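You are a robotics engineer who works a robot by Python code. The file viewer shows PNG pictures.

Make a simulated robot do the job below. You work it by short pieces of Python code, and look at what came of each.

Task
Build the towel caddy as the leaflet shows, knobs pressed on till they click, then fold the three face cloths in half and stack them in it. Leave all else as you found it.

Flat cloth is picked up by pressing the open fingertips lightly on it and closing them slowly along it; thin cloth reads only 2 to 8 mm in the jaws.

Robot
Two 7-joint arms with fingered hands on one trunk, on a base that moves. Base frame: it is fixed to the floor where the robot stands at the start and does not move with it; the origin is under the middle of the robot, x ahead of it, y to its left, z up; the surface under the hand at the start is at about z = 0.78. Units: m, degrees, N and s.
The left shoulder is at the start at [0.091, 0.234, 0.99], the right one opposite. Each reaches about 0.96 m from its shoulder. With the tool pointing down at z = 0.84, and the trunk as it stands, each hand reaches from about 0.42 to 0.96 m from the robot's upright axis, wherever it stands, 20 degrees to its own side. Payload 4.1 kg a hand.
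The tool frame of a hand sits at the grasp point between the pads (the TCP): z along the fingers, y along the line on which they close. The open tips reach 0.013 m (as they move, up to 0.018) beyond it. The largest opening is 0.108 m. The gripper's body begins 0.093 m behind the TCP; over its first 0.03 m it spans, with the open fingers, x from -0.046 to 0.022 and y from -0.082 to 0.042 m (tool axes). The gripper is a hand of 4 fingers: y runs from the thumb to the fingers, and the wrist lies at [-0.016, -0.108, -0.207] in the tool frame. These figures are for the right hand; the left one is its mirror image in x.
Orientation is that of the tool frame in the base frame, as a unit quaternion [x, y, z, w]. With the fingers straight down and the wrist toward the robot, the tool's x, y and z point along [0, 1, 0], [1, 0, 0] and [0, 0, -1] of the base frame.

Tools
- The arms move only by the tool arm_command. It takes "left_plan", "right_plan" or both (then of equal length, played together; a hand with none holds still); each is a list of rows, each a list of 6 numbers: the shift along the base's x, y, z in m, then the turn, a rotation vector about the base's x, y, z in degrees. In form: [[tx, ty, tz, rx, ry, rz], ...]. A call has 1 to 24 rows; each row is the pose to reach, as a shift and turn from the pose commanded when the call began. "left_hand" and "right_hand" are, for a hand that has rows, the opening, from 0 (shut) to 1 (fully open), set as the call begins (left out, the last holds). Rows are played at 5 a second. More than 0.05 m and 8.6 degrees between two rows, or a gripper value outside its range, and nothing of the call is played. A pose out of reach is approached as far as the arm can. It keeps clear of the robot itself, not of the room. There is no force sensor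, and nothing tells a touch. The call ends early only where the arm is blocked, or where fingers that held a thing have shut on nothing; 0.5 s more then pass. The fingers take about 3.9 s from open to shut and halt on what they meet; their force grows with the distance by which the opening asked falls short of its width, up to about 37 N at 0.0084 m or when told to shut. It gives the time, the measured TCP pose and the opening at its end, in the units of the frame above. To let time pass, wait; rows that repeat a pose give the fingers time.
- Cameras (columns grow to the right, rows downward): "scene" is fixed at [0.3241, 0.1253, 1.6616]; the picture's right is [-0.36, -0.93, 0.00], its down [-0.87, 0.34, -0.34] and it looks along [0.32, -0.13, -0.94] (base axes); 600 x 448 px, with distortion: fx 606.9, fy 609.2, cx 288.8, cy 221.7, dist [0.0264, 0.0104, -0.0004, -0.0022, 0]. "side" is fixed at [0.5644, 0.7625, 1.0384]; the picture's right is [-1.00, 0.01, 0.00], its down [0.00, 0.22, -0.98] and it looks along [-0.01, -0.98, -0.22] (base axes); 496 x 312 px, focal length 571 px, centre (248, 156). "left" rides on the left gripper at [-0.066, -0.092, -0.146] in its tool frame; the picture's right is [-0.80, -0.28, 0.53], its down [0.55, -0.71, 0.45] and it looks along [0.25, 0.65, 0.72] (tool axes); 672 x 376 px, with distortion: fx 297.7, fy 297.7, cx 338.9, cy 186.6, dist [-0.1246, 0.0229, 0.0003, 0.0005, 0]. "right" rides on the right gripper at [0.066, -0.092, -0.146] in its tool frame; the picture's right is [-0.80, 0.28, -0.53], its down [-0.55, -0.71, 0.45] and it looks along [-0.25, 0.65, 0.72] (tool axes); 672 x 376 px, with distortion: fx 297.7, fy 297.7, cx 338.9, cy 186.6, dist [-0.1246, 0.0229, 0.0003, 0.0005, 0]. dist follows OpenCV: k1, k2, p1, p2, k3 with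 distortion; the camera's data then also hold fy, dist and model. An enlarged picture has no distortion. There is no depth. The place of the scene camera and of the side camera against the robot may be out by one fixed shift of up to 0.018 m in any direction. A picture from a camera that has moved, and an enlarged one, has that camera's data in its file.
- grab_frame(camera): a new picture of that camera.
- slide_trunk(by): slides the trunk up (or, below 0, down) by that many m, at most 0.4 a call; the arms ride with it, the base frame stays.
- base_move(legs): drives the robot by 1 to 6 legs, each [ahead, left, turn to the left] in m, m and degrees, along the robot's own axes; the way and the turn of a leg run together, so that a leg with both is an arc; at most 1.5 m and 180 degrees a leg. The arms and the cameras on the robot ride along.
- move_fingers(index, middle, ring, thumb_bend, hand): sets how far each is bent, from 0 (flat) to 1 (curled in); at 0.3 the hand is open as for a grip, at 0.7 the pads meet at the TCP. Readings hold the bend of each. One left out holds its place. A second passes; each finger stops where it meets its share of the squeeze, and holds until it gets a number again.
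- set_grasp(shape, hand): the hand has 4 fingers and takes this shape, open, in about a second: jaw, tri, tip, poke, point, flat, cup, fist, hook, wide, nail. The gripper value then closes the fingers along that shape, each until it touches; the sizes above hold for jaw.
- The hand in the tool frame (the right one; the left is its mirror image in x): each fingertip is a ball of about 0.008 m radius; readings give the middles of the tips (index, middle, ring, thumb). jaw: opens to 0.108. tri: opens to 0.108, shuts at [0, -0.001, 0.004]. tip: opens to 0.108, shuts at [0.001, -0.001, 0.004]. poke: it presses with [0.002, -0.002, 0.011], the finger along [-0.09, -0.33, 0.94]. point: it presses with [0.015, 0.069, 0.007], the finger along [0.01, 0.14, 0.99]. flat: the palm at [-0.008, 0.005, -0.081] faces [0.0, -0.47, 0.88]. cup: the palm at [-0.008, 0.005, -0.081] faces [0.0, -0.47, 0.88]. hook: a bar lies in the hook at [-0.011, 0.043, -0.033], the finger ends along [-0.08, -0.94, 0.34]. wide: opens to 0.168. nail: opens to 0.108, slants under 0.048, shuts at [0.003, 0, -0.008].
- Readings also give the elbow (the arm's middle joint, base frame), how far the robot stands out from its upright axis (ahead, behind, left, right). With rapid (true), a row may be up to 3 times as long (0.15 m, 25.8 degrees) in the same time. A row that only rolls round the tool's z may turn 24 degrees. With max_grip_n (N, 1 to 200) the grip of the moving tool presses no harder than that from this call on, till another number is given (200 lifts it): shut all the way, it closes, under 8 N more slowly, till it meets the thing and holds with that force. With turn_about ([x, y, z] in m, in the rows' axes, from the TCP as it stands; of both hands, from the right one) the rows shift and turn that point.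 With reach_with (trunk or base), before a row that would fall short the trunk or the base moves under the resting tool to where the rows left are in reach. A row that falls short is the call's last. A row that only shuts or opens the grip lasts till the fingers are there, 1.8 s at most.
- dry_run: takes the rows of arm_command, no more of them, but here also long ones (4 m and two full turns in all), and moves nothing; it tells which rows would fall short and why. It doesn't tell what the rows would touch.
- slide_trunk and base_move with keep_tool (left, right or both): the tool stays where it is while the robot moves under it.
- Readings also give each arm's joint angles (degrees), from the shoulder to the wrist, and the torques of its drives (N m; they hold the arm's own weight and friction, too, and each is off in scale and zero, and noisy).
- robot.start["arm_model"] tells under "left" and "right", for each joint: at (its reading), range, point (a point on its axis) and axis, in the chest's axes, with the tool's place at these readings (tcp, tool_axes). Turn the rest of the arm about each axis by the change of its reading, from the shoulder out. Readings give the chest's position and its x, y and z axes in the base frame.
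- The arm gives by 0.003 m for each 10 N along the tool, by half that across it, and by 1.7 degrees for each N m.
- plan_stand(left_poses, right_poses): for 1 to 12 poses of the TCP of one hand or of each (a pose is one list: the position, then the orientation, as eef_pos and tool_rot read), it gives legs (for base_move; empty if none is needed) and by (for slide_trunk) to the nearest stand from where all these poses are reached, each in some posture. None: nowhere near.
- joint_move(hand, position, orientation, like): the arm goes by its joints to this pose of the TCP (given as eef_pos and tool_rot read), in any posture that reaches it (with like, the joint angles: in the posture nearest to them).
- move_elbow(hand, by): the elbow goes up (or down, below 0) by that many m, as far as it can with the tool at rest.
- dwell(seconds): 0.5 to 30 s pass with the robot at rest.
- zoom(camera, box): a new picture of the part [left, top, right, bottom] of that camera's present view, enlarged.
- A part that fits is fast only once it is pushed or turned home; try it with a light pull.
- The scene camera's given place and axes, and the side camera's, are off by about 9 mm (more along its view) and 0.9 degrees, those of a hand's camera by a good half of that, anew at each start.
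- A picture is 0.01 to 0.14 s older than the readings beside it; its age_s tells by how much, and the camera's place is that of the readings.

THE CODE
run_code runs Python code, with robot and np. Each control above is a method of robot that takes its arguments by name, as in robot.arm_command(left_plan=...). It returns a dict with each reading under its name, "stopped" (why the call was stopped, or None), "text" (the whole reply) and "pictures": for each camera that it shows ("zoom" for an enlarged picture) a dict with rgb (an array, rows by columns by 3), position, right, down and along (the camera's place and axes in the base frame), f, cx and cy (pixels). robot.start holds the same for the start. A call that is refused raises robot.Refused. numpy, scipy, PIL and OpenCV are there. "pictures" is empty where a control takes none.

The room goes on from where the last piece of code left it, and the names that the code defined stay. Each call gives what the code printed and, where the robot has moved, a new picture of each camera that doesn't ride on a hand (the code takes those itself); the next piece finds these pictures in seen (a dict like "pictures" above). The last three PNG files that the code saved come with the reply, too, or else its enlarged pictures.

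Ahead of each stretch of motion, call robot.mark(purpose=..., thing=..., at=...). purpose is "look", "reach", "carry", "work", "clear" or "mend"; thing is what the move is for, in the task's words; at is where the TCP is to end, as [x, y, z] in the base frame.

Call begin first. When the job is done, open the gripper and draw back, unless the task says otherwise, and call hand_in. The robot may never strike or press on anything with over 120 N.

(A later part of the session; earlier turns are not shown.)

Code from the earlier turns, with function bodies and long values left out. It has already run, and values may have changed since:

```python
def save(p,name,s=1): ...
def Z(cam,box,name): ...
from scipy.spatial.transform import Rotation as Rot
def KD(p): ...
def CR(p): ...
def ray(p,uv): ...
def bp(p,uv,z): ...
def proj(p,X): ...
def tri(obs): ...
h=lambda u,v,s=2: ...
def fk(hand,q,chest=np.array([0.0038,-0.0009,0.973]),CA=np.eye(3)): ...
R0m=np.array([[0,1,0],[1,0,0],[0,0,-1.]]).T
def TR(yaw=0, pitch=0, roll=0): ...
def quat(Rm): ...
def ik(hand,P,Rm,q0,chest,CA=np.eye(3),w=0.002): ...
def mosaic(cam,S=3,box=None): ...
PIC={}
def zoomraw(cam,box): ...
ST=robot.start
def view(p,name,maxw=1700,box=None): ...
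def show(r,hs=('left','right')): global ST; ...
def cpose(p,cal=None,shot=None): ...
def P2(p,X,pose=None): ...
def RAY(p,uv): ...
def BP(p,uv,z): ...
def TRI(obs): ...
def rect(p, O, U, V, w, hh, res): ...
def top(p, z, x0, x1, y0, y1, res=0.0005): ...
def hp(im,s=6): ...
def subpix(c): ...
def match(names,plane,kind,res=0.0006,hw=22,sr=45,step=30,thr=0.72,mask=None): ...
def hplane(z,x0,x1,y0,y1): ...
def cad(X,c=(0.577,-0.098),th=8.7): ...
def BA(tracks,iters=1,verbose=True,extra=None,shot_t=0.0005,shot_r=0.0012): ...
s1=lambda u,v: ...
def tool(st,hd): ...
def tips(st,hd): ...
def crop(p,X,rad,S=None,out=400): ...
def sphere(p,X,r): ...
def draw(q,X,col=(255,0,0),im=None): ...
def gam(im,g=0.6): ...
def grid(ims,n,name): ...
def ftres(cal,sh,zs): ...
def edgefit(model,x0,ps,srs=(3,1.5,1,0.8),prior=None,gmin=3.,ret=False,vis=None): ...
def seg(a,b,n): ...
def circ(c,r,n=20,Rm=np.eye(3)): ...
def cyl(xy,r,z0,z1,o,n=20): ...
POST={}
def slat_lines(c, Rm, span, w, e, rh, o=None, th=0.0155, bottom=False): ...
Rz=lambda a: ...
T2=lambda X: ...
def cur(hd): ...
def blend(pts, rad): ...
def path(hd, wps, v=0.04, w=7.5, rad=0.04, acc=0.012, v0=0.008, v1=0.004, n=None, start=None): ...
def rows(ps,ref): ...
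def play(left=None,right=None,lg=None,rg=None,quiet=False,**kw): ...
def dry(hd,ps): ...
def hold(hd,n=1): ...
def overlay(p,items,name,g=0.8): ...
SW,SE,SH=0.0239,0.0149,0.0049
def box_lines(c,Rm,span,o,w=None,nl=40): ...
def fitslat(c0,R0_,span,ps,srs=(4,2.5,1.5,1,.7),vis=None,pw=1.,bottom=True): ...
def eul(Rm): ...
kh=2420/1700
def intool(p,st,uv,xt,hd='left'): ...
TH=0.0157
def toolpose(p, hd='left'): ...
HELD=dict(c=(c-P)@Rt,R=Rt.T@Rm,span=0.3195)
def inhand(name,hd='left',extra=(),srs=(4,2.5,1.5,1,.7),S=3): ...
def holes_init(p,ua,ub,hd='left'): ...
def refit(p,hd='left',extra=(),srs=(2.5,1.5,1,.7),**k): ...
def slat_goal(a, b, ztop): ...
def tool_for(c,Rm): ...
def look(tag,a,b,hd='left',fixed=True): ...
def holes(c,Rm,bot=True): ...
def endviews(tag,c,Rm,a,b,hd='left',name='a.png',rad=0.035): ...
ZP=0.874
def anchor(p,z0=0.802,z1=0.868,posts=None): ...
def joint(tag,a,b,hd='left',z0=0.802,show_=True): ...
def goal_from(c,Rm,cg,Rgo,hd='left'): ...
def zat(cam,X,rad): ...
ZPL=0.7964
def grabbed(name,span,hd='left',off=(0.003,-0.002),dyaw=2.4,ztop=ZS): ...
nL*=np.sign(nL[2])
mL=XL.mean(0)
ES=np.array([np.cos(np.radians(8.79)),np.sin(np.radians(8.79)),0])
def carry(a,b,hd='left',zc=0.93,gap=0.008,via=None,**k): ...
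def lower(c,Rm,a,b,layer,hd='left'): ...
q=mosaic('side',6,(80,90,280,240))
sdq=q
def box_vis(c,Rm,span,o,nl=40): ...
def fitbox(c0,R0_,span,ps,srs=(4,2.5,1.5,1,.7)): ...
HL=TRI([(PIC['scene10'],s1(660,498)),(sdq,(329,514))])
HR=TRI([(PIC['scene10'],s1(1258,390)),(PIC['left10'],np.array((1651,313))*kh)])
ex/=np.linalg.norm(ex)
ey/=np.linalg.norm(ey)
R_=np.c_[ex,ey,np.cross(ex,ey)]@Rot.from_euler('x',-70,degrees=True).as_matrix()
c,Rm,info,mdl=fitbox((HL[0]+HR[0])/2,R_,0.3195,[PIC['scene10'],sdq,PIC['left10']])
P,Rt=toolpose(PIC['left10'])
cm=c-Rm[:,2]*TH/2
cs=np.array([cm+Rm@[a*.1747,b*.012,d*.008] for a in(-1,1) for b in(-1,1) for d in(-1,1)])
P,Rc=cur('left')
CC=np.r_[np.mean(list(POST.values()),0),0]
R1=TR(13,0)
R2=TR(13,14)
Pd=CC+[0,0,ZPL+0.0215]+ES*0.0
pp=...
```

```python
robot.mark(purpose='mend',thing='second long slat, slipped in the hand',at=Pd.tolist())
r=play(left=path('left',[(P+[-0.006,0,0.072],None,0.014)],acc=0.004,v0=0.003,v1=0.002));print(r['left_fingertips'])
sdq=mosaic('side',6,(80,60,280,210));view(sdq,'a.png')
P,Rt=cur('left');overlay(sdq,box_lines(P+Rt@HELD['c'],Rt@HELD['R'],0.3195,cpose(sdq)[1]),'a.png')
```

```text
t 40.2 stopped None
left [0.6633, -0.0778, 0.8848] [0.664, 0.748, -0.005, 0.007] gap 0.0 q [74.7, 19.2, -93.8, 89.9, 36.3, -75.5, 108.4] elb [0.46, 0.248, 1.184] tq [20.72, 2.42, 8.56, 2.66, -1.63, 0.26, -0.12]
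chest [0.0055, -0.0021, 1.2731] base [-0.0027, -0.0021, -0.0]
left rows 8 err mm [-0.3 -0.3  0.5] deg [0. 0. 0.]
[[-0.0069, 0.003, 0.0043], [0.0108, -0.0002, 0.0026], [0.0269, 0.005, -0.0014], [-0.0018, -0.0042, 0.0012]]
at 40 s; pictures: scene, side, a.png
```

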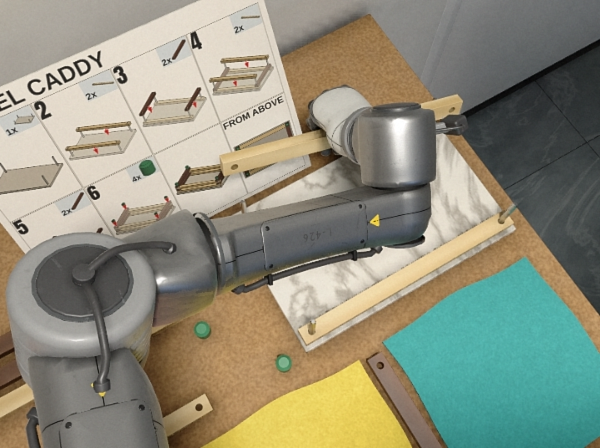

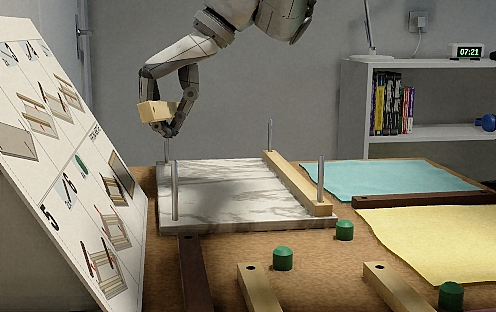

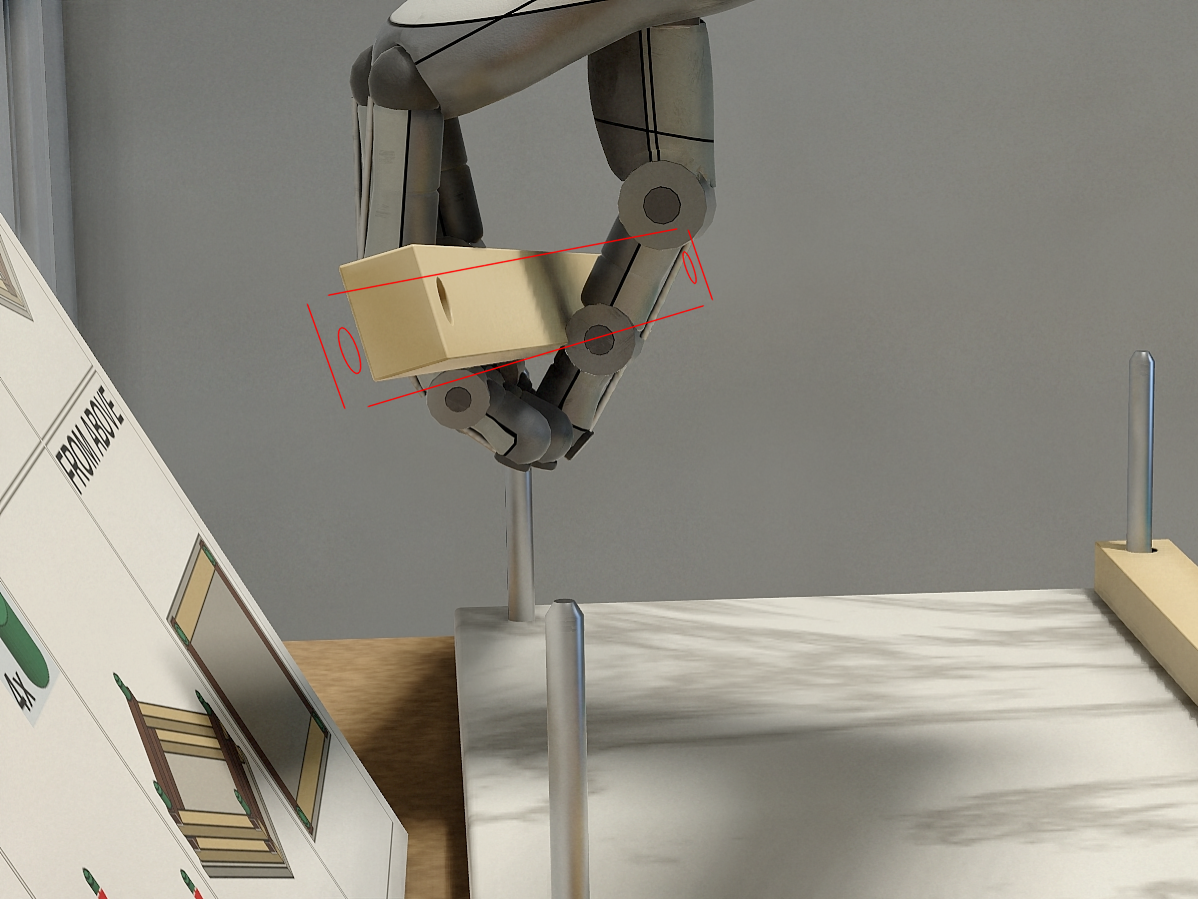

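```python
R1=TR(12,0);R2=TR(12,14)
pp=path('left',[((Pd[0],Pd[1],0.885),R1,0.022),(Pd,R2,0.015)],rad=0.025,acc=0.005,v0=0.003,v1=0.002,w=6)
r=play(left=pp);print(r['left_fingertips'])
sdq=mosaic('side',6,(140,90,340,240));view(sdq,'a.png')
```

```text
t 43.5 stopped None
left [0.571, -0.0898, 0.8171] [0.625, 0.772, -0.095, -0.075] gap 0.0 q [67.7, 16.0, -92.0, 92.2, 43.6, -79.6, 111.9] elb [0.443, 0.241, 1.135] tq [19.76, 0.36, 8.42, 4.99, -1.6, 0.26, -0.11]
chest [0.0052, -0.002, 1.273] base [-0.0027, -0.0021, -0.0]
left rows 14 err mm [-0.2  0.4 -0.8] deg [-0.14 -0.14  0.03]
[[-0.0091, 0.0015, 0.004], [0.0107, -0.0014, 0.0022], [0.0268, 0.003, -0.0006], [-0.0023, -0.0052, 0.0002]]
at 44 s; pictures: scene, side, a.png
```

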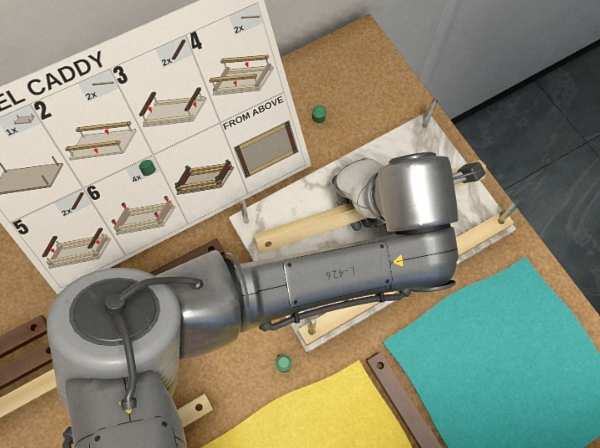

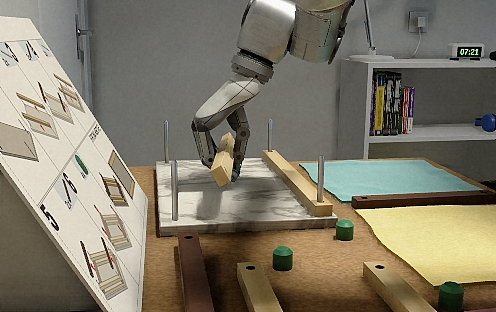

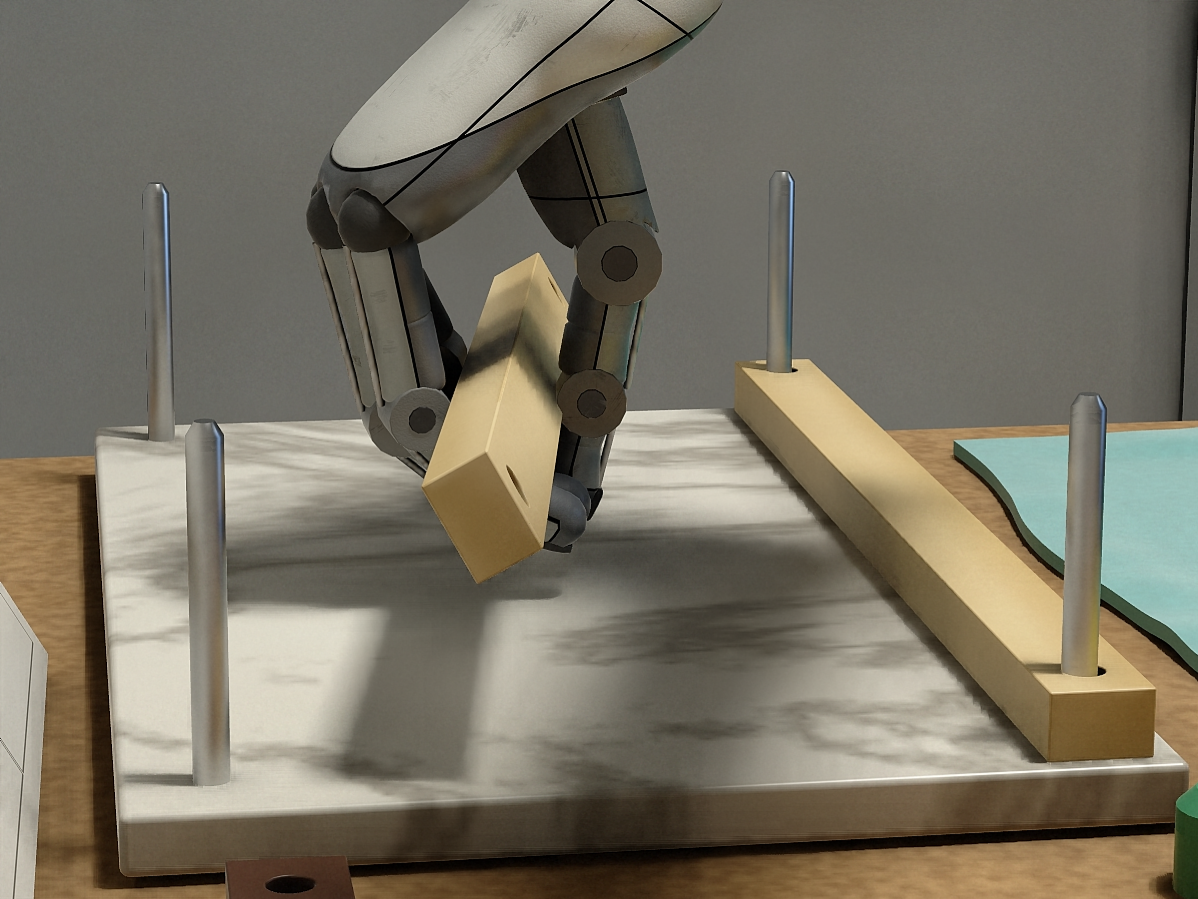

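```python
r=play(left=hold('left',1),lg=0.028/0.108);print(r['left_fingertips'])
sdq=mosaic('side',6,(140,90,340,240));view(sdq,'a.png')
```

```text
t 45.1 stopped None
left [0.5712, -0.0901, 0.8176] [0.625, 0.772, -0.095, -0.075] gap 0.0302 q [67.7, 16.0, -92.0, 92.2, 43.7, -79.7, 111.8] elb [0.443, 0.241, 1.135] tq [19.18, 0.79, 8.0, 4.32, -1.54, 0.23, -0.19]
chest [0.0051, -0.0022, 1.273] base [-0.0027, -0.0021, -0.0]
left rows 1 err mm [ 0.2 -0.3  0.5] deg [0. 0. 0.]
[[-0.009, 0.0224, 0.0044], [0.0094, 0.0223, 0.0046], [0.0267, 0.0245, -0.0003], [0.0022, -0.0238, 0.0034]]
at 45 s; pictures: scene, side, a.png
```

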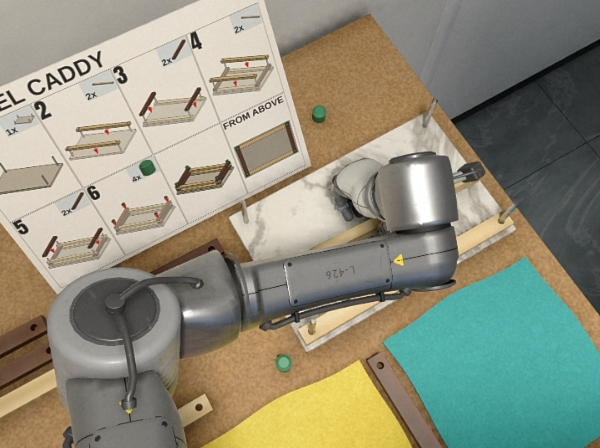

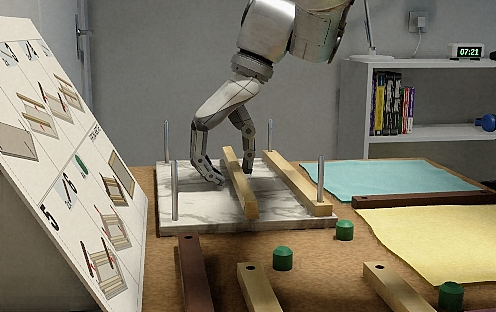

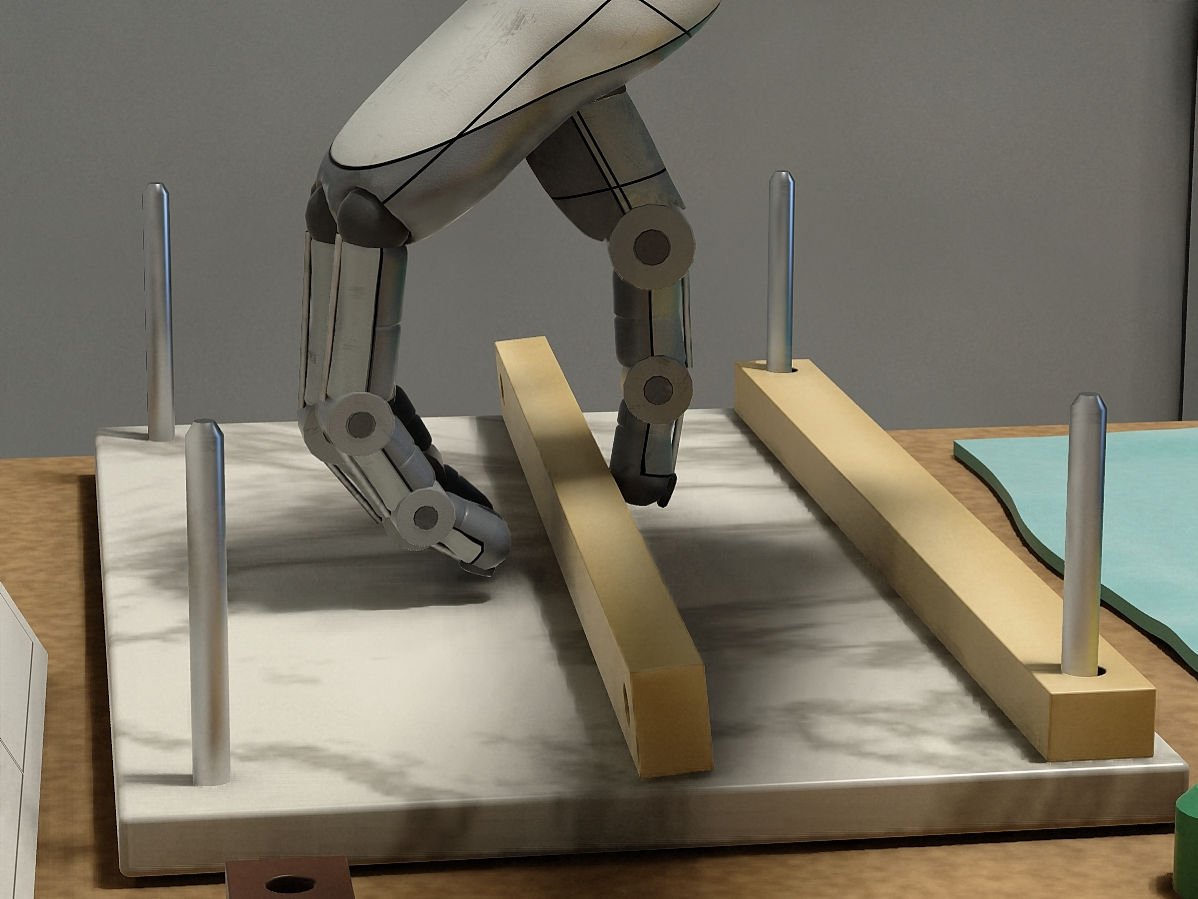

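```python
a=BP(sdq,(640,778),ZPL);b=BP(sdq,(497,343),ZPL+0.024);print(a,b,np.linalg.norm(a-b),'thumb',tips(ST,'left')[3])
d=a-b;d[2]=0;d/=np.linalg.norm(d);nf=np.array([d[1],-d[0],0]);print('yaw',np.degrees(np.arctan2(d[1],d[0])),'thumb behind far face',(tips(ST,'left')[3]-a)@nf)
P,Rc=cur('left')
r=play(left=path('left',[(P+nf*0.006+[0,0,0.003],None,0.004),(P+nf*0.018+[0,0,0.005],None,0.004)],rad=0.004,v0=0.002,v1=0.002))
sdq=mosaic('side',6,(140,90,340,240));view(sdq,'a.png')
```

```text
[0.5499 0.0806 0.7964] [ 0.5893 -0.2585  0.8204] 0.34225233371751534 thumb [ 0.5473 -0.0929  0.82  ]
yaw 96.62206672553354 thumb behind far face -0.022583170053770665
t 46.7 stopped None
left [0.5889, -0.0886, 0.823] [0.625, 0.772, -0.095, -0.075] gap 0.027 q [68.4, 16.0, -91.0, 89.8, 44.9, -78.5, 109.4] elb [0.445, 0.239, 1.14] tq [19.05, 1.27, 7.68, 4.9, -1.58, 0.2, -0.06]
chest [0.0052, -0.0022, 1.273] base [-0.0027, -0.0021, -0.0]
left rows 5 err mm [-0.2 -0.6  0.4] deg [-0. -0. -0.]
at 47 s; pictures: scene, side, a.png
```

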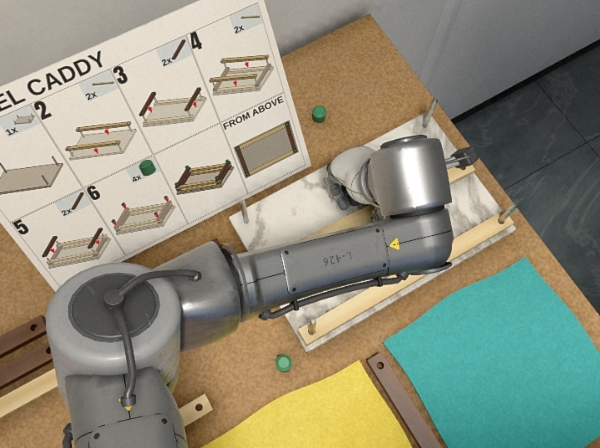

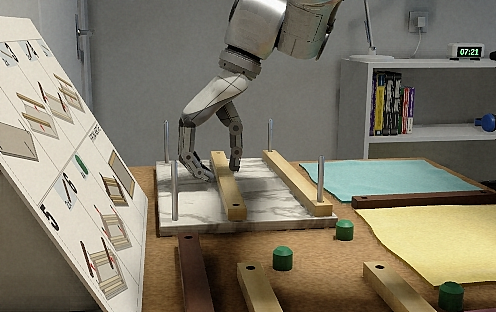

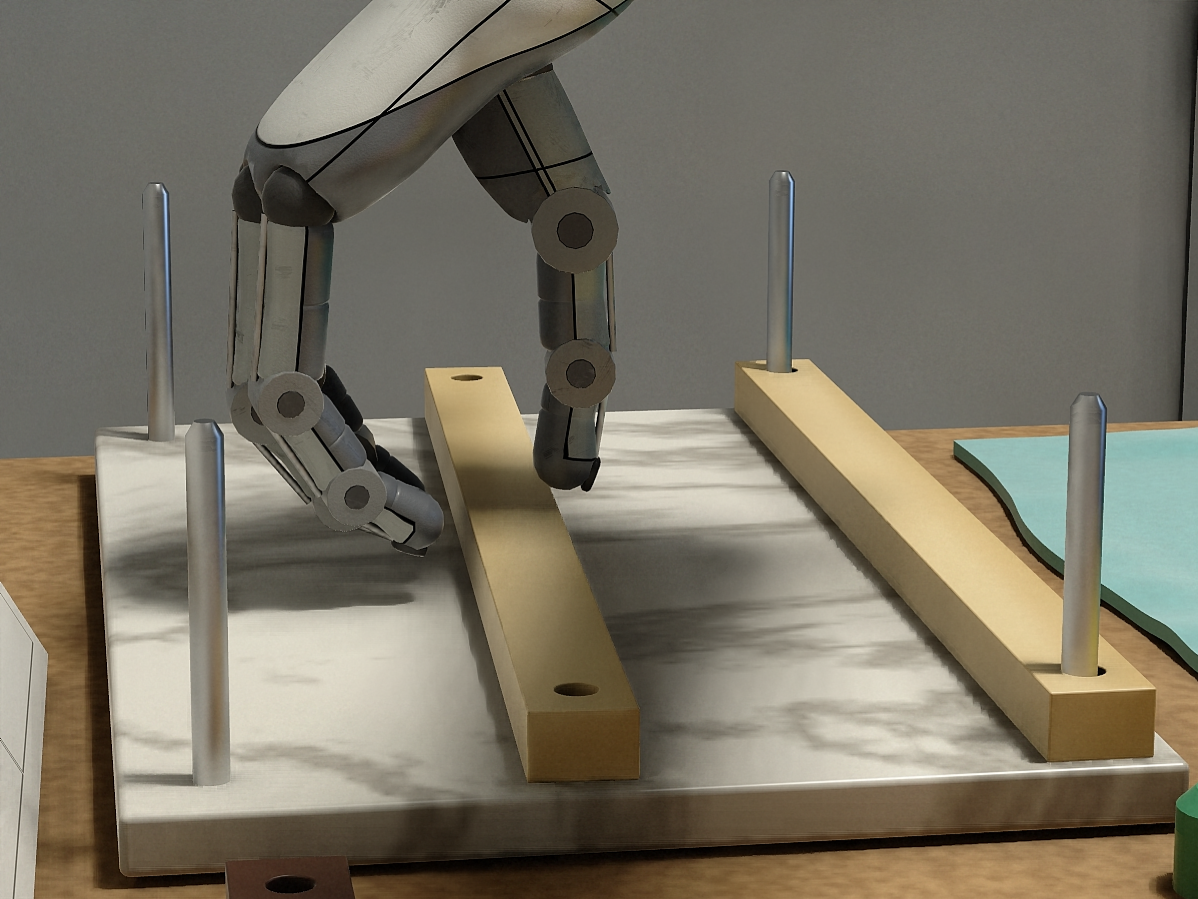

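```python
def slat_on(a,b,z,span,ps):
    c,Rm,info,mdl=fitbox(np.r_[(a[:2]+b[:2])/2,z],Rz(np.arctan2(*(b-a)[1::-1])),span,ps,srs=(2.5,1.5,1,.7));print(c,eul(Rm),info);return c,Rm
z=ZPL+TH;a=BP(sdq,(467,377),z);b=BP(sdq,(576,689),z);print(a,b,np.linalg.norm(a-b))
pl=mosaic('left',3);c,Rm=slat_on(a,b,z,0.3195,[sdq,pl,mosaic('scene',3)])
overlay(pl,box_lines(c,Rm,0.3195,cpose(pl)[1]),'a.png')
print('tips in slat frame',((tips(ST,'left')-c)@Rm*1000).round(1).tolist(),'TCP',((cur('left')[0]-c)@Rm*1000).round(1))
```

```text
[ 0.5982 -0.2474  0.8121] [0.5636 0.0679 0.8121] 0.31720821218577366
[ 0.5806 -0.0916  0.8106] [96.16 -0.43 -0.5 ] [(177, 216, 0.08), (114, 200, 0.2), (46, 216, 0.39)]
tips in slat frame [[-4.7, -30.1, 2.5], [13.5, -28.0, 2.2], [31.1, -27.0, 5.1], [1.1, 13.9, 15.2]] TCP [ 2.2 -8.6 12.3]
at 47 s; pictures: a.png
```

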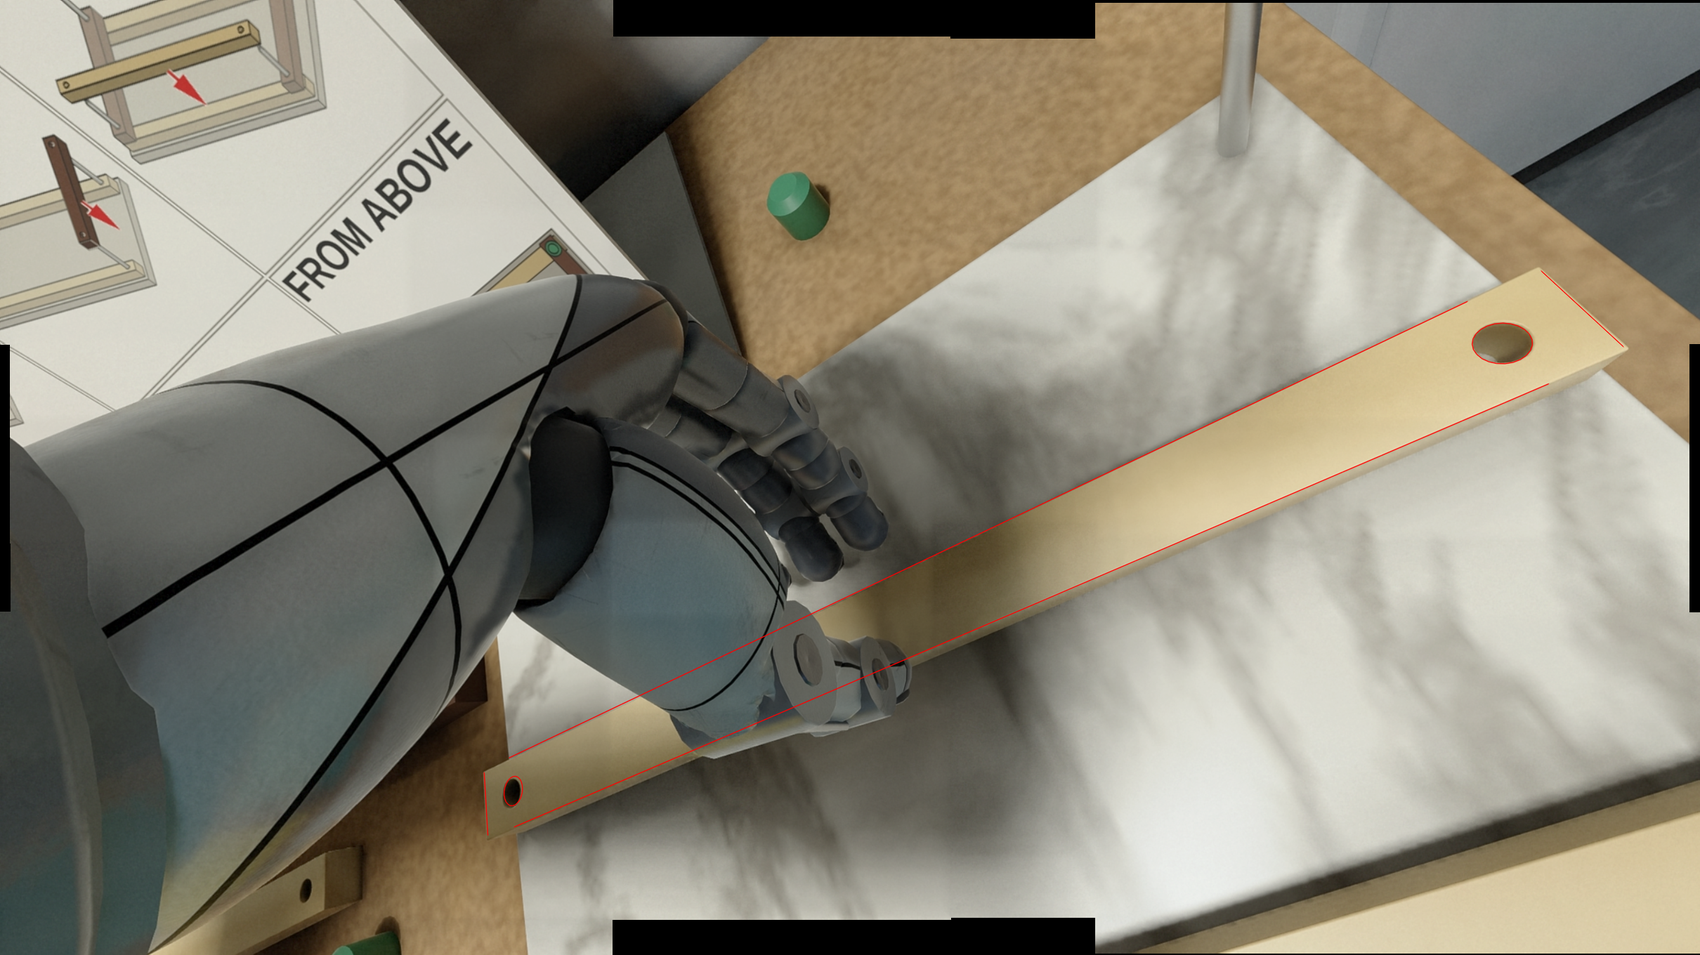

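```python
yaw=np.degrees(np.arctan2(Rm[1,0],Rm[0,0]))-90;RB=TR(yaw-1.0);G=c-RB[:,0]*0.003;G[2]=0.8108
r=play(left=path('left',[(G+[0,0,0.013],RB,0.012),(G,RB,0.006)],rad=0.004,v0=0.003,v1=0.002,w=2.2,v=0.012),lg=0.033/0.108);print(r['left_fingertips'])
r=play(left=hold('left',1),lg=0.0185/0.108,max_grip_n=25);print(r['left_fingertips'],r['left_bend'])
c,Rm=grabbed('left11',0.3195,dyaw=1.0,off=(0.003,0),ztop=0.811)
P,Rt=cur('left');q=crop(zat('side',P,0.04),P,0.04,out=800);q['rgb']=gam(q['rgb'],.7);view(q,'b.png')
```

```text
t 49.0 stopped None
left [0.5811, -0.0937, 0.8107] [0.675, 0.738, -0.001, -0.002] gap 0.0312 q [67.3, 15.0, -99.0, 93.3, 27.7, -79.8, 115.2] elb [0.44, 0.236, 1.128] tq [18.34, 0.38, 7.87, 4.79, -1.66, 0.13, -0.09]
chest [0.0051, -0.0021, 1.2735] base [-0.0027, -0.0021, -0.0]
left rows 10 err mm [ 0.2  0.9 -0.1] deg [ 0.07  0.25 -0.05]
[[-0.009, 0.0241, 0.0044], [0.0092, 0.0252, 0.0049], [0.0274, 0.0234, 0.0012], [0.0022, -0.0249, 0.0028]]
t 50.1 stopped None
left [0.581, -0.0938, 0.8106] [0.675, 0.738, -0.001, -0.002] gap 0.0212 q [67.2, 15.0, -99.0, 93.3, 27.7, -79.8, 115.3] elb [0.44, 0.236, 1.128] tq [18.23, 0.78, 8.08, 5.22, -1.76, 0.08, -0.05]
chest [0.0051, -0.0022, 1.2735] base [-0.0027, -0.0021, -0.0]
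left rows 1 err mm [-0.1 -0.1 -0.1] deg [0. 0. 0.]
[[-0.0082, 0.0178, 0.0043], [0.0094, 0.0184, 0.0039], [0.0271, 0.0172, 0.0001], [0.0004, -0.017, 0.0026]] [0.62, 0.63, 0.64, 0.63]
Traceback (most recent call last):
  File "code18", line 15, in fitslat
    x,info=edgefit(md,np.zeros(6),ps,srs=srs,prior=lambda x:pw*np.r_[x[:3]*50,x[3:]*5],vis=vis)
           ~~~~~~~^^^^^^^^^^^^^^^^^^^^^^^^^^^^^^^^^^^^^^^^^^^^^^^^^^^^^^^^^^^^^^^^^^^^^^^^^^^^^
  File "code13", line 31, in edgefit
    x=least_squares(lambda y:f(y)*w,x,x_scale=0.001,max_nfev=6).x
      ~~~~~~~~~~~~~^^^^^^^^^^^^^^^^^^^^^^^^^^^^^^^^^^^^^^^^^^^^
  File "code13", line 31, in <lambda>
    x=least_squares(lambda y:f(y)*w,x,x_scale=0.001,max_nfev=6).x
                             ~^^^
  File "code13", line 24, in f
    o=[(((P2(p,np.vstack(model(x,po[1])),po)-t)*n).sum(1)*mm)[ok] for p,po,(ok,t,n,mm) in zip(ps,poses,data)]
          ~~~~~~~~~~~~~~~~~~~~~~~~~~~~~~~~~~^~
ValueError: operands could not be broadcast together with shapes (144,2) (184,2)
at 50 s; pictures: scene, side, 644_zoom.png, 645_zoom.png, 646_zoom.png
```

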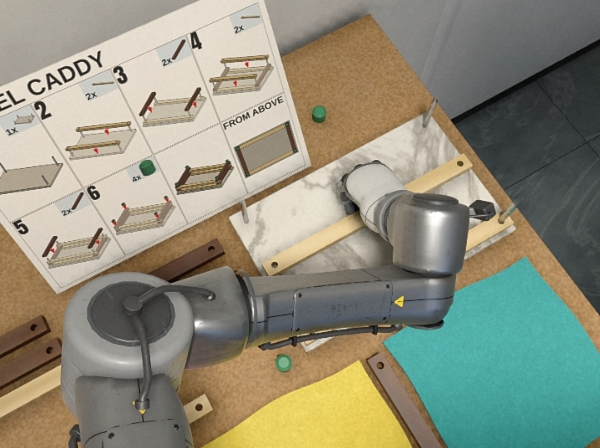

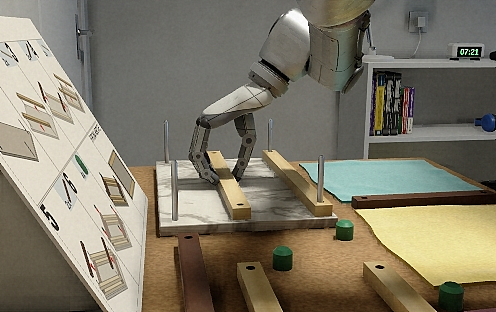

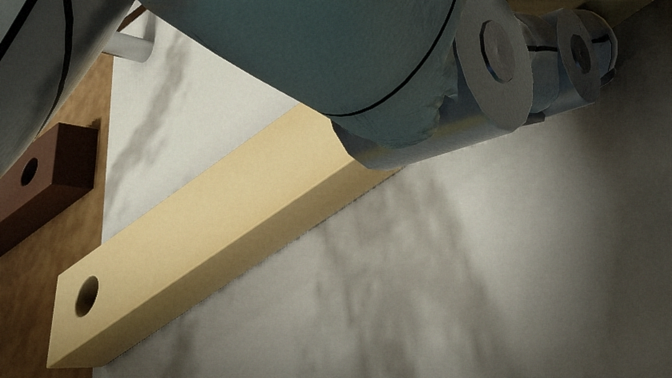

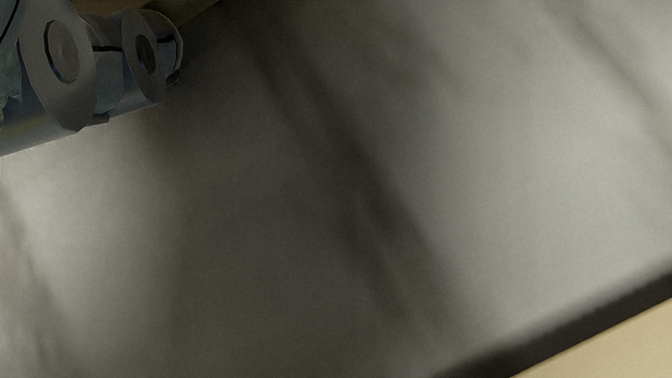

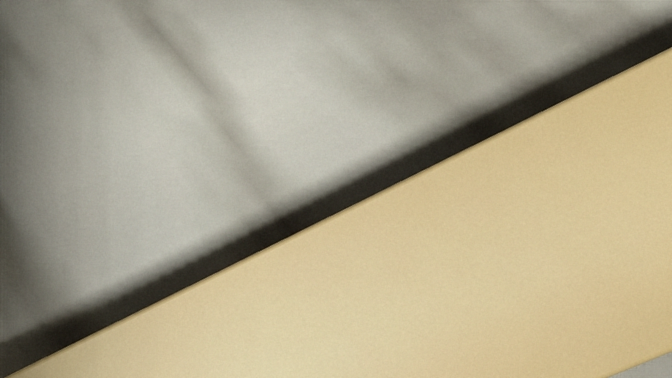

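```python
def fitslat(c0,R0_,span,ps,srs=(4,2.5,1.5,1,.7),**k):
    c,Rm,info,mdl=fitbox(c0,R0_,span,ps,srs);return c,Rm,info
def refit(p,hd='left',extra=(),srs=(2.5,1.5,1,.7),multi=True,**k):
    P,Rt=toolpose(p,hd);c0,R_=P+Rt@HELD['c'],Rt@HELD['R'];best=None
    st=[(0,0)]+([(a,b) for a in(-1.5,0,1.5) for b in(-1.5,0,1.5) if a or b] if multi else [])
    for i,(a,b) in enumerate(st):
        c,Rm,info=fitslat(c0,R_@Rot.from_euler('zy',[a,b],degrees=True).as_matrix(),HELD['span'],[p]+list(extra),srs=(3,2,1.2,.7))
        sc=sum(x[0] for x in info)
        if best is None or sc>best[0]: best=(sc,c,Rm,info)
        if sc>0.8*sum(x[1] for x in info): break
    sc,c,Rm,info=best;HELD['c']=(c-P)@Rt;HELD['R']=Rt.T@Rm
    print('slat',c,eul(Rm),info,'in hand',(HELD['c']*1000).round(1),eul(R0m@HELD['R']))
    return c,Rm
def checkposts(ps,z0=0.815,z1=0.868,update=False):
    C0=np.mean(list(POST.values()),0)
    mv=lambda x,xy:C0+x[:2]+Rz(x[2])[:2,:2]@(xy-C0)
    x,info=edgefit(lambda x,o:[l for xy in POST.values() for l in cyl(mv(x,xy),0.004,z0,z1,o,25)],np.zeros(3),ps,srs=(2,1.5,1,.7),gmin=2,prior=lambda x:x*30)
    print('plate shift mm',(x[:2]*1000).round(2),'deg',np.degrees(x[2]).round(3),info)
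    if update:
        for k_ in POST: POST[k_]=mv(x,POST[k_])
c,Rm=grabbed('left11',0.3195,dyaw=1.0,off=(0.003,0),ztop=0.811)
ps=[mosaic('scene',3),mosaic('side',3)];checkposts([PIC['scene1'],PIC['side1']]);checkposts(ps)
P,Rt=cur('left');q=crop(zat('side',P,0.04),P,0.04,out=800);q['rgb']=gam(q['rgb'],.7);view(q,'b.png')
```

```text
slat [ 0.5809 -0.0911  0.8119] [98.52 -0.07  1.62] [(181, 200, 0.09)] in hand [ 2.6  0.2 -1.4] [93.43  0.03  1.3 ]
tips in slat frame [[-11.9, -17.1, -5.2], [5.6, -18.7, -4.8], [23.3, -18.5, -0.9], [-1.3, 17.2, -4.3]]
plate shift mm [ 0.07 -0.16] deg -0.028 [(170, 200, 0.07), (125, 200, 0.16)]
plate shift mm [ 0.09 -0.24] deg -0.014 [(122, 200, 0.1), (125, 200, 0.19)]
at 50 s; pictures: a.png, b.png
```

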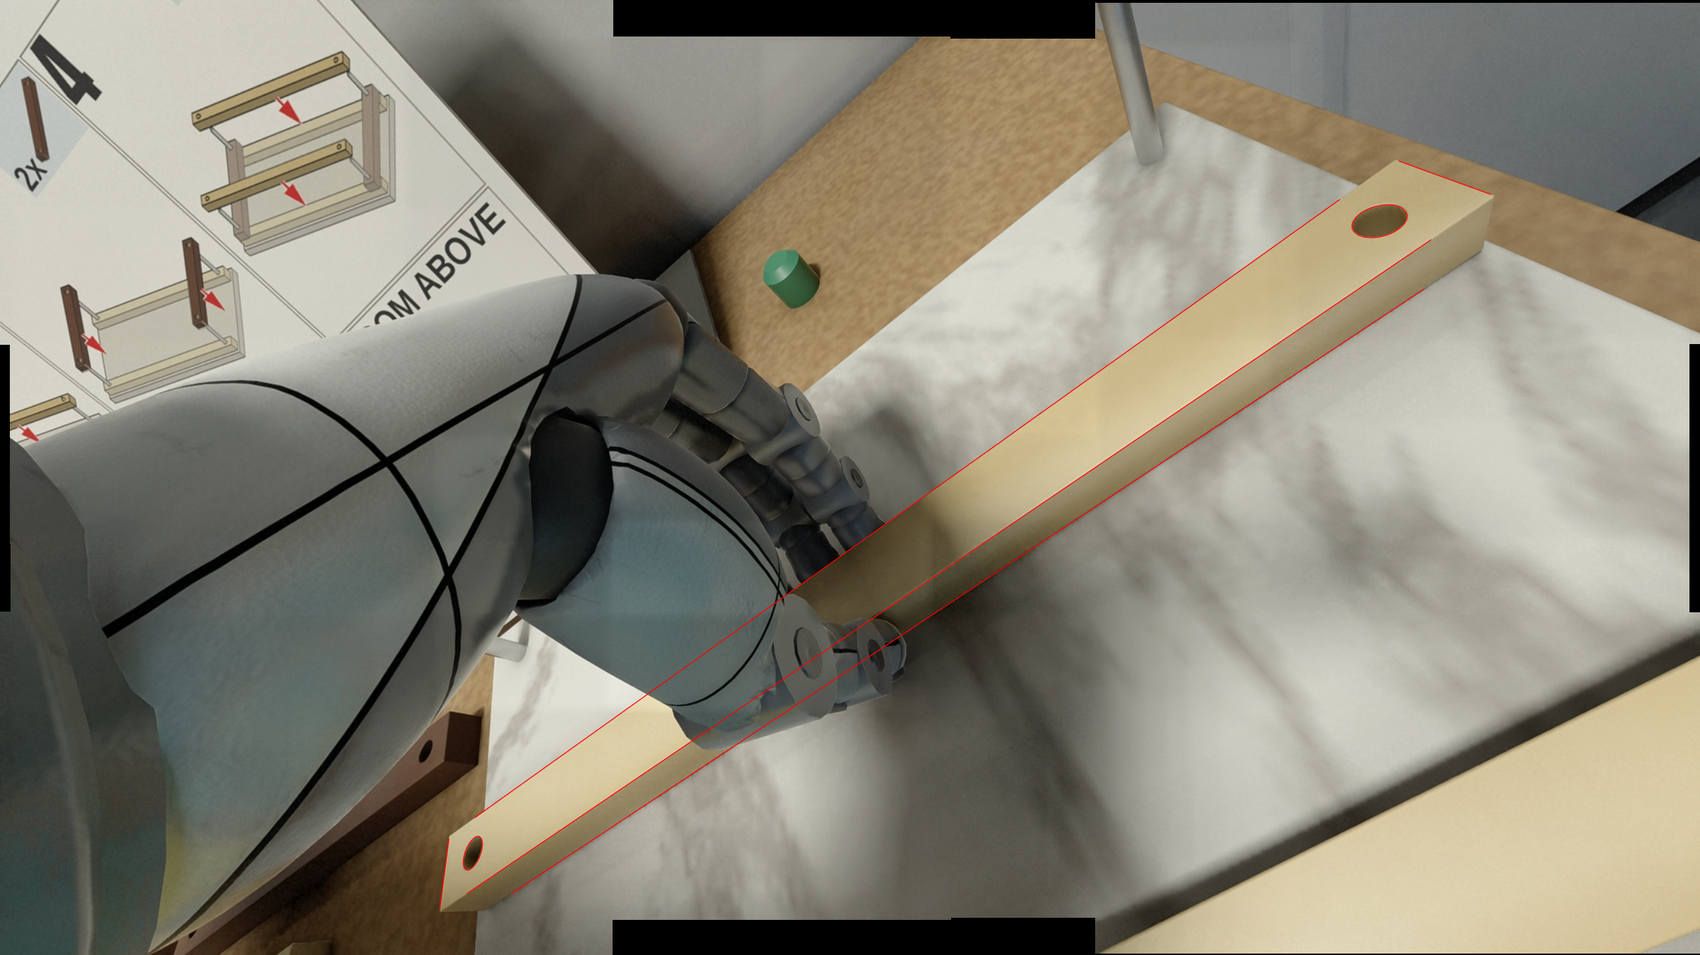

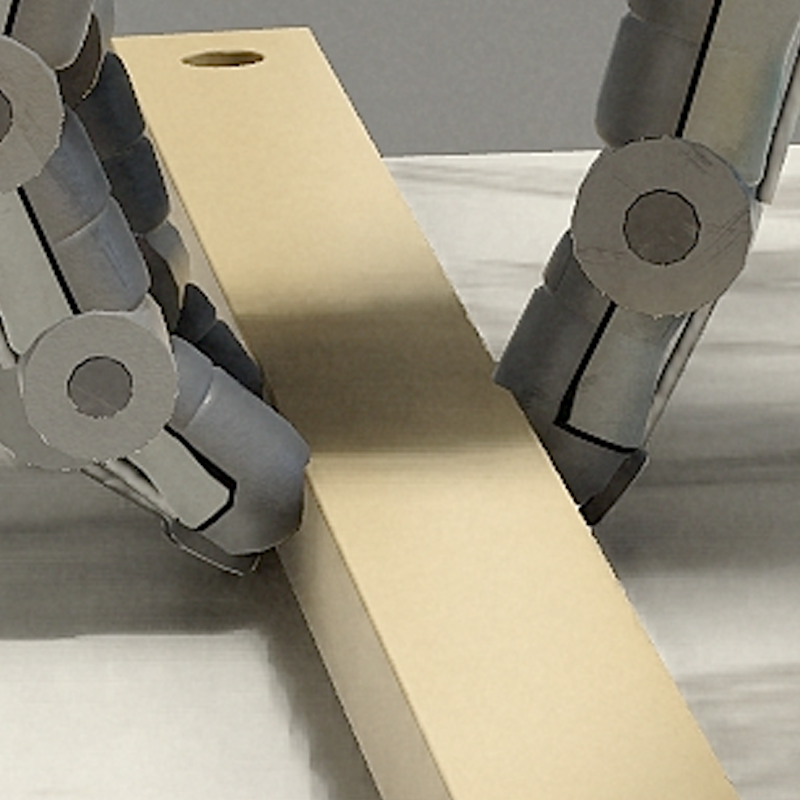

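```python
pp,Pg,Rg=carry('FR','FL',zc=0.915)
robot.mark(purpose='carry',thing='second long slat',at=(Pg-[0,0,0.0858]).tolist())
r=play(left=pp);print(r['left_fingertips'])
c,Rm=look('12','FR','FL');c,Rm=joint('12','FR','FL',z0=0.815)
```

```text
t 52.6 stopped None
left [0.665, -0.0788, 0.8961] [0.675, 0.738, 0.006, 0.007] gap 0.0218 q [74.7, 19.5, -92.6, 90.7, 35.5, -76.7, 106.0] elb [0.461, 0.25, 1.186] tq [20.69, 2.7, 7.98, 3.5, -1.81, 0.11, -0.03]
chest [0.0054, -0.0022, 1.273] base [-0.0027, -0.0021, -0.0]
left rows 10 err mm [ 0.1 -0.5 -0.2] deg [-0.25  0.22 -0.28]
[[-0.0082, 0.0178, 0.0043], [0.0094, 0.0182, 0.0026], [0.028, 0.0174, -0.0005], [-0.0002, -0.0173, 0.0029]]
slat [ 0.6646 -0.0764  0.8974] [98.19 -0.92 -1.58] [(176, 200, 0.06)] in hand [ 2.  -0.1 -1.2] [93.09 -1.07 -0.53]
anchor [-0.54 -0.32 -0.  ] [(78, 200, 0.06)]
[ 0.665  -0.0758  0.8976] [98.11 -0.8  -1.6 ] [(177, 200, 0.08), (156, 216, 0.11), (152, 216, 0.2)]
FR hole-post mm [-1.3  0.   5.6]
FL hole-post mm [ 2.5  0.4 10.1]
at 53 s; pictures: scene, side, a.png
```

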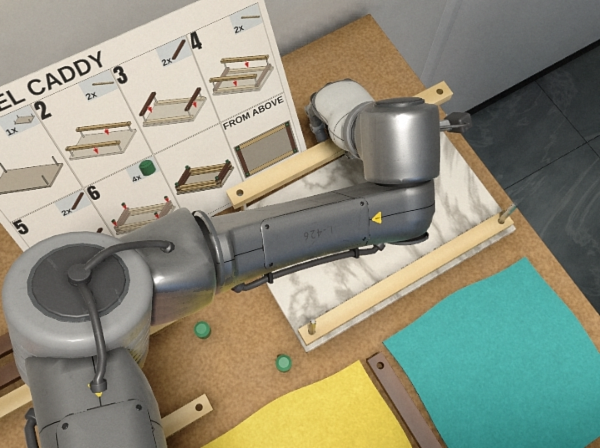

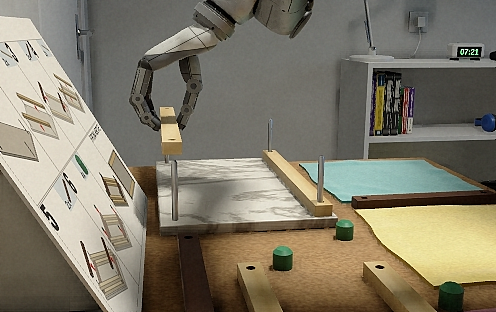

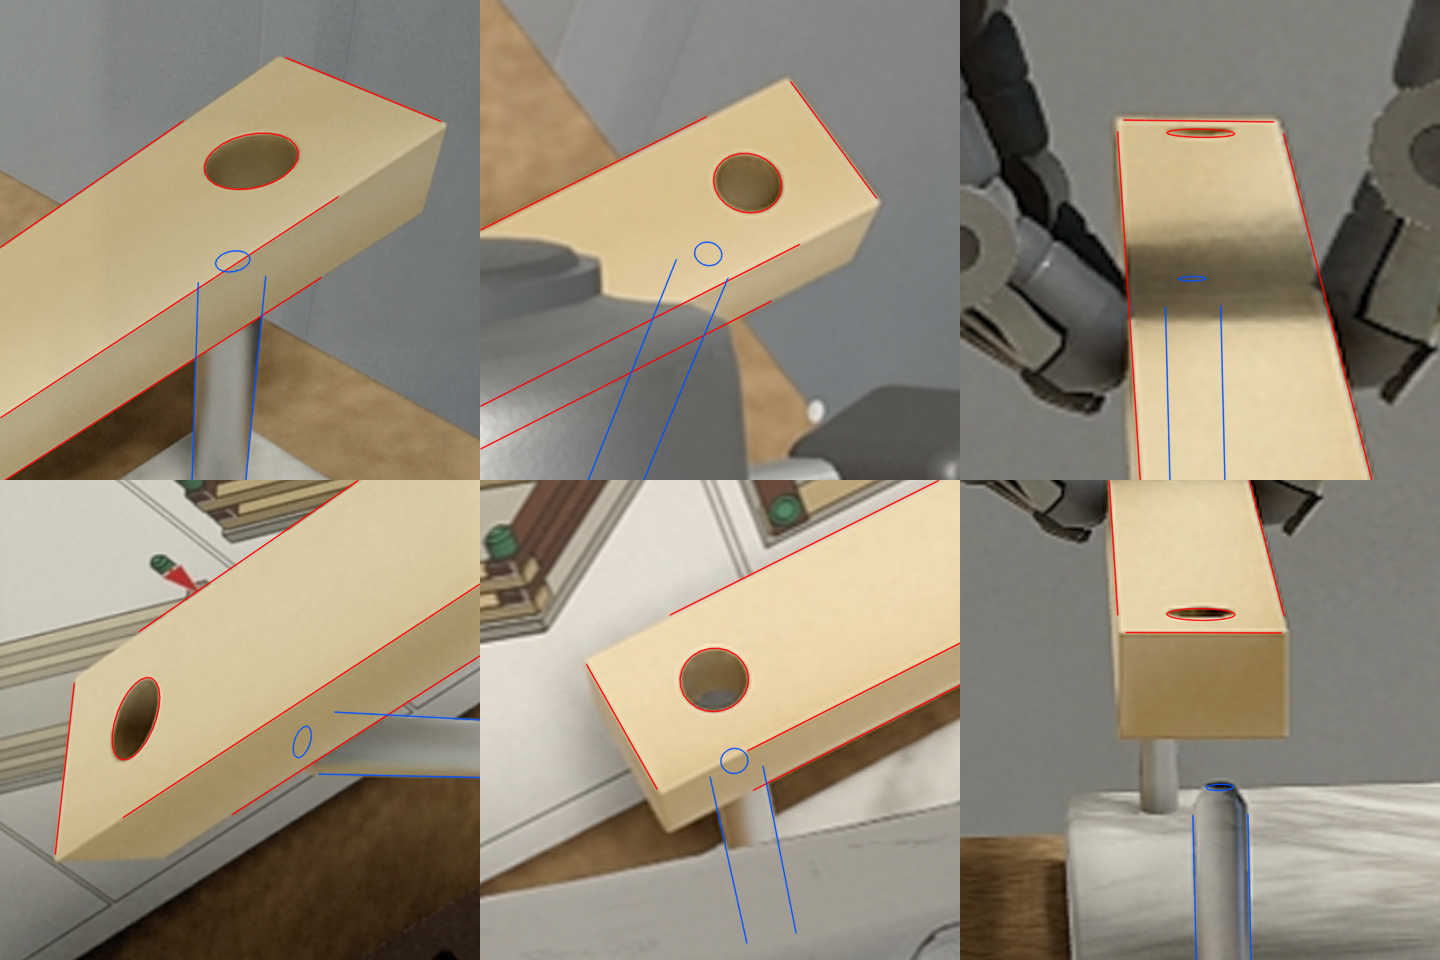

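```python
NT=[12]
def meas(a,b,hd='left',z0=0.815):
    NT[0]+=1;tag=str(NT[0])
    for k_ in [k_ for k_ in PIC if k_[-2:].isdigit()]: del PIC[k_]
    look(tag,a,b,hd);c,Rm=joint(tag,a,b,hd,z0=z0)
    e=holes(c,Rm)-np.array([np.r_[POST[a],ZP],np.r_[POST[b],ZP]]);return c,Rm,e
def align(c,Rm,a,b,gap=0.0025,hd='left'):
    Pg,Rg=goal_from(c,Rm,*slat_goal(a,b,ZP+TH+gap),hd)
    return play(**{hd:path(hd,[(Pg,Rg,0.004)],v0=0.003,v1=0.002)})
r=align(c,Rm,'FR','FL');c,Rm,e=meas('FR','FL')
```

```text
t 53.7 stopped None
left [0.6645, -0.0789, 0.8909] [0.669, 0.743, -0.004, 0.005] gap 0.0218 q [74.9, 19.4, -92.9, 90.1, 36.8, -75.8, 106.9] elb [0.461, 0.249, 1.186] tq [20.47, 2.67, 8.6, 3.19, -1.81, 0.34, -0.11]
chest [0.0055, -0.0021, 1.2722] base [-0.0027, -0.0021, -0.0]
left rows 3 err mm [-0.3 -0.1  0.1] deg [ 0.33 -0.52  0.18]
slat [ 0.6642 -0.0766  0.892 ] [99.26  0.12 -0.25] [(177, 200, 0.06)] in hand [ 2.1 -0.1 -1.2] [93.23 -0.63 -0.35]
anchor [-0.25 -0.58 -0.  ] [(69, 200, 0.06)]
[ 0.6643 -0.0757  0.8921] [99.19  0.23 -0.49] [(174, 200, 0.07), (148, 216, 0.13), (168, 216, 0.16)]
FR hole-post mm [0.7 0.3 3.1]
FL hole-post mm [-1.4 -0.3  1.8]
at 54 s; pictures: scene, side, a.png
```

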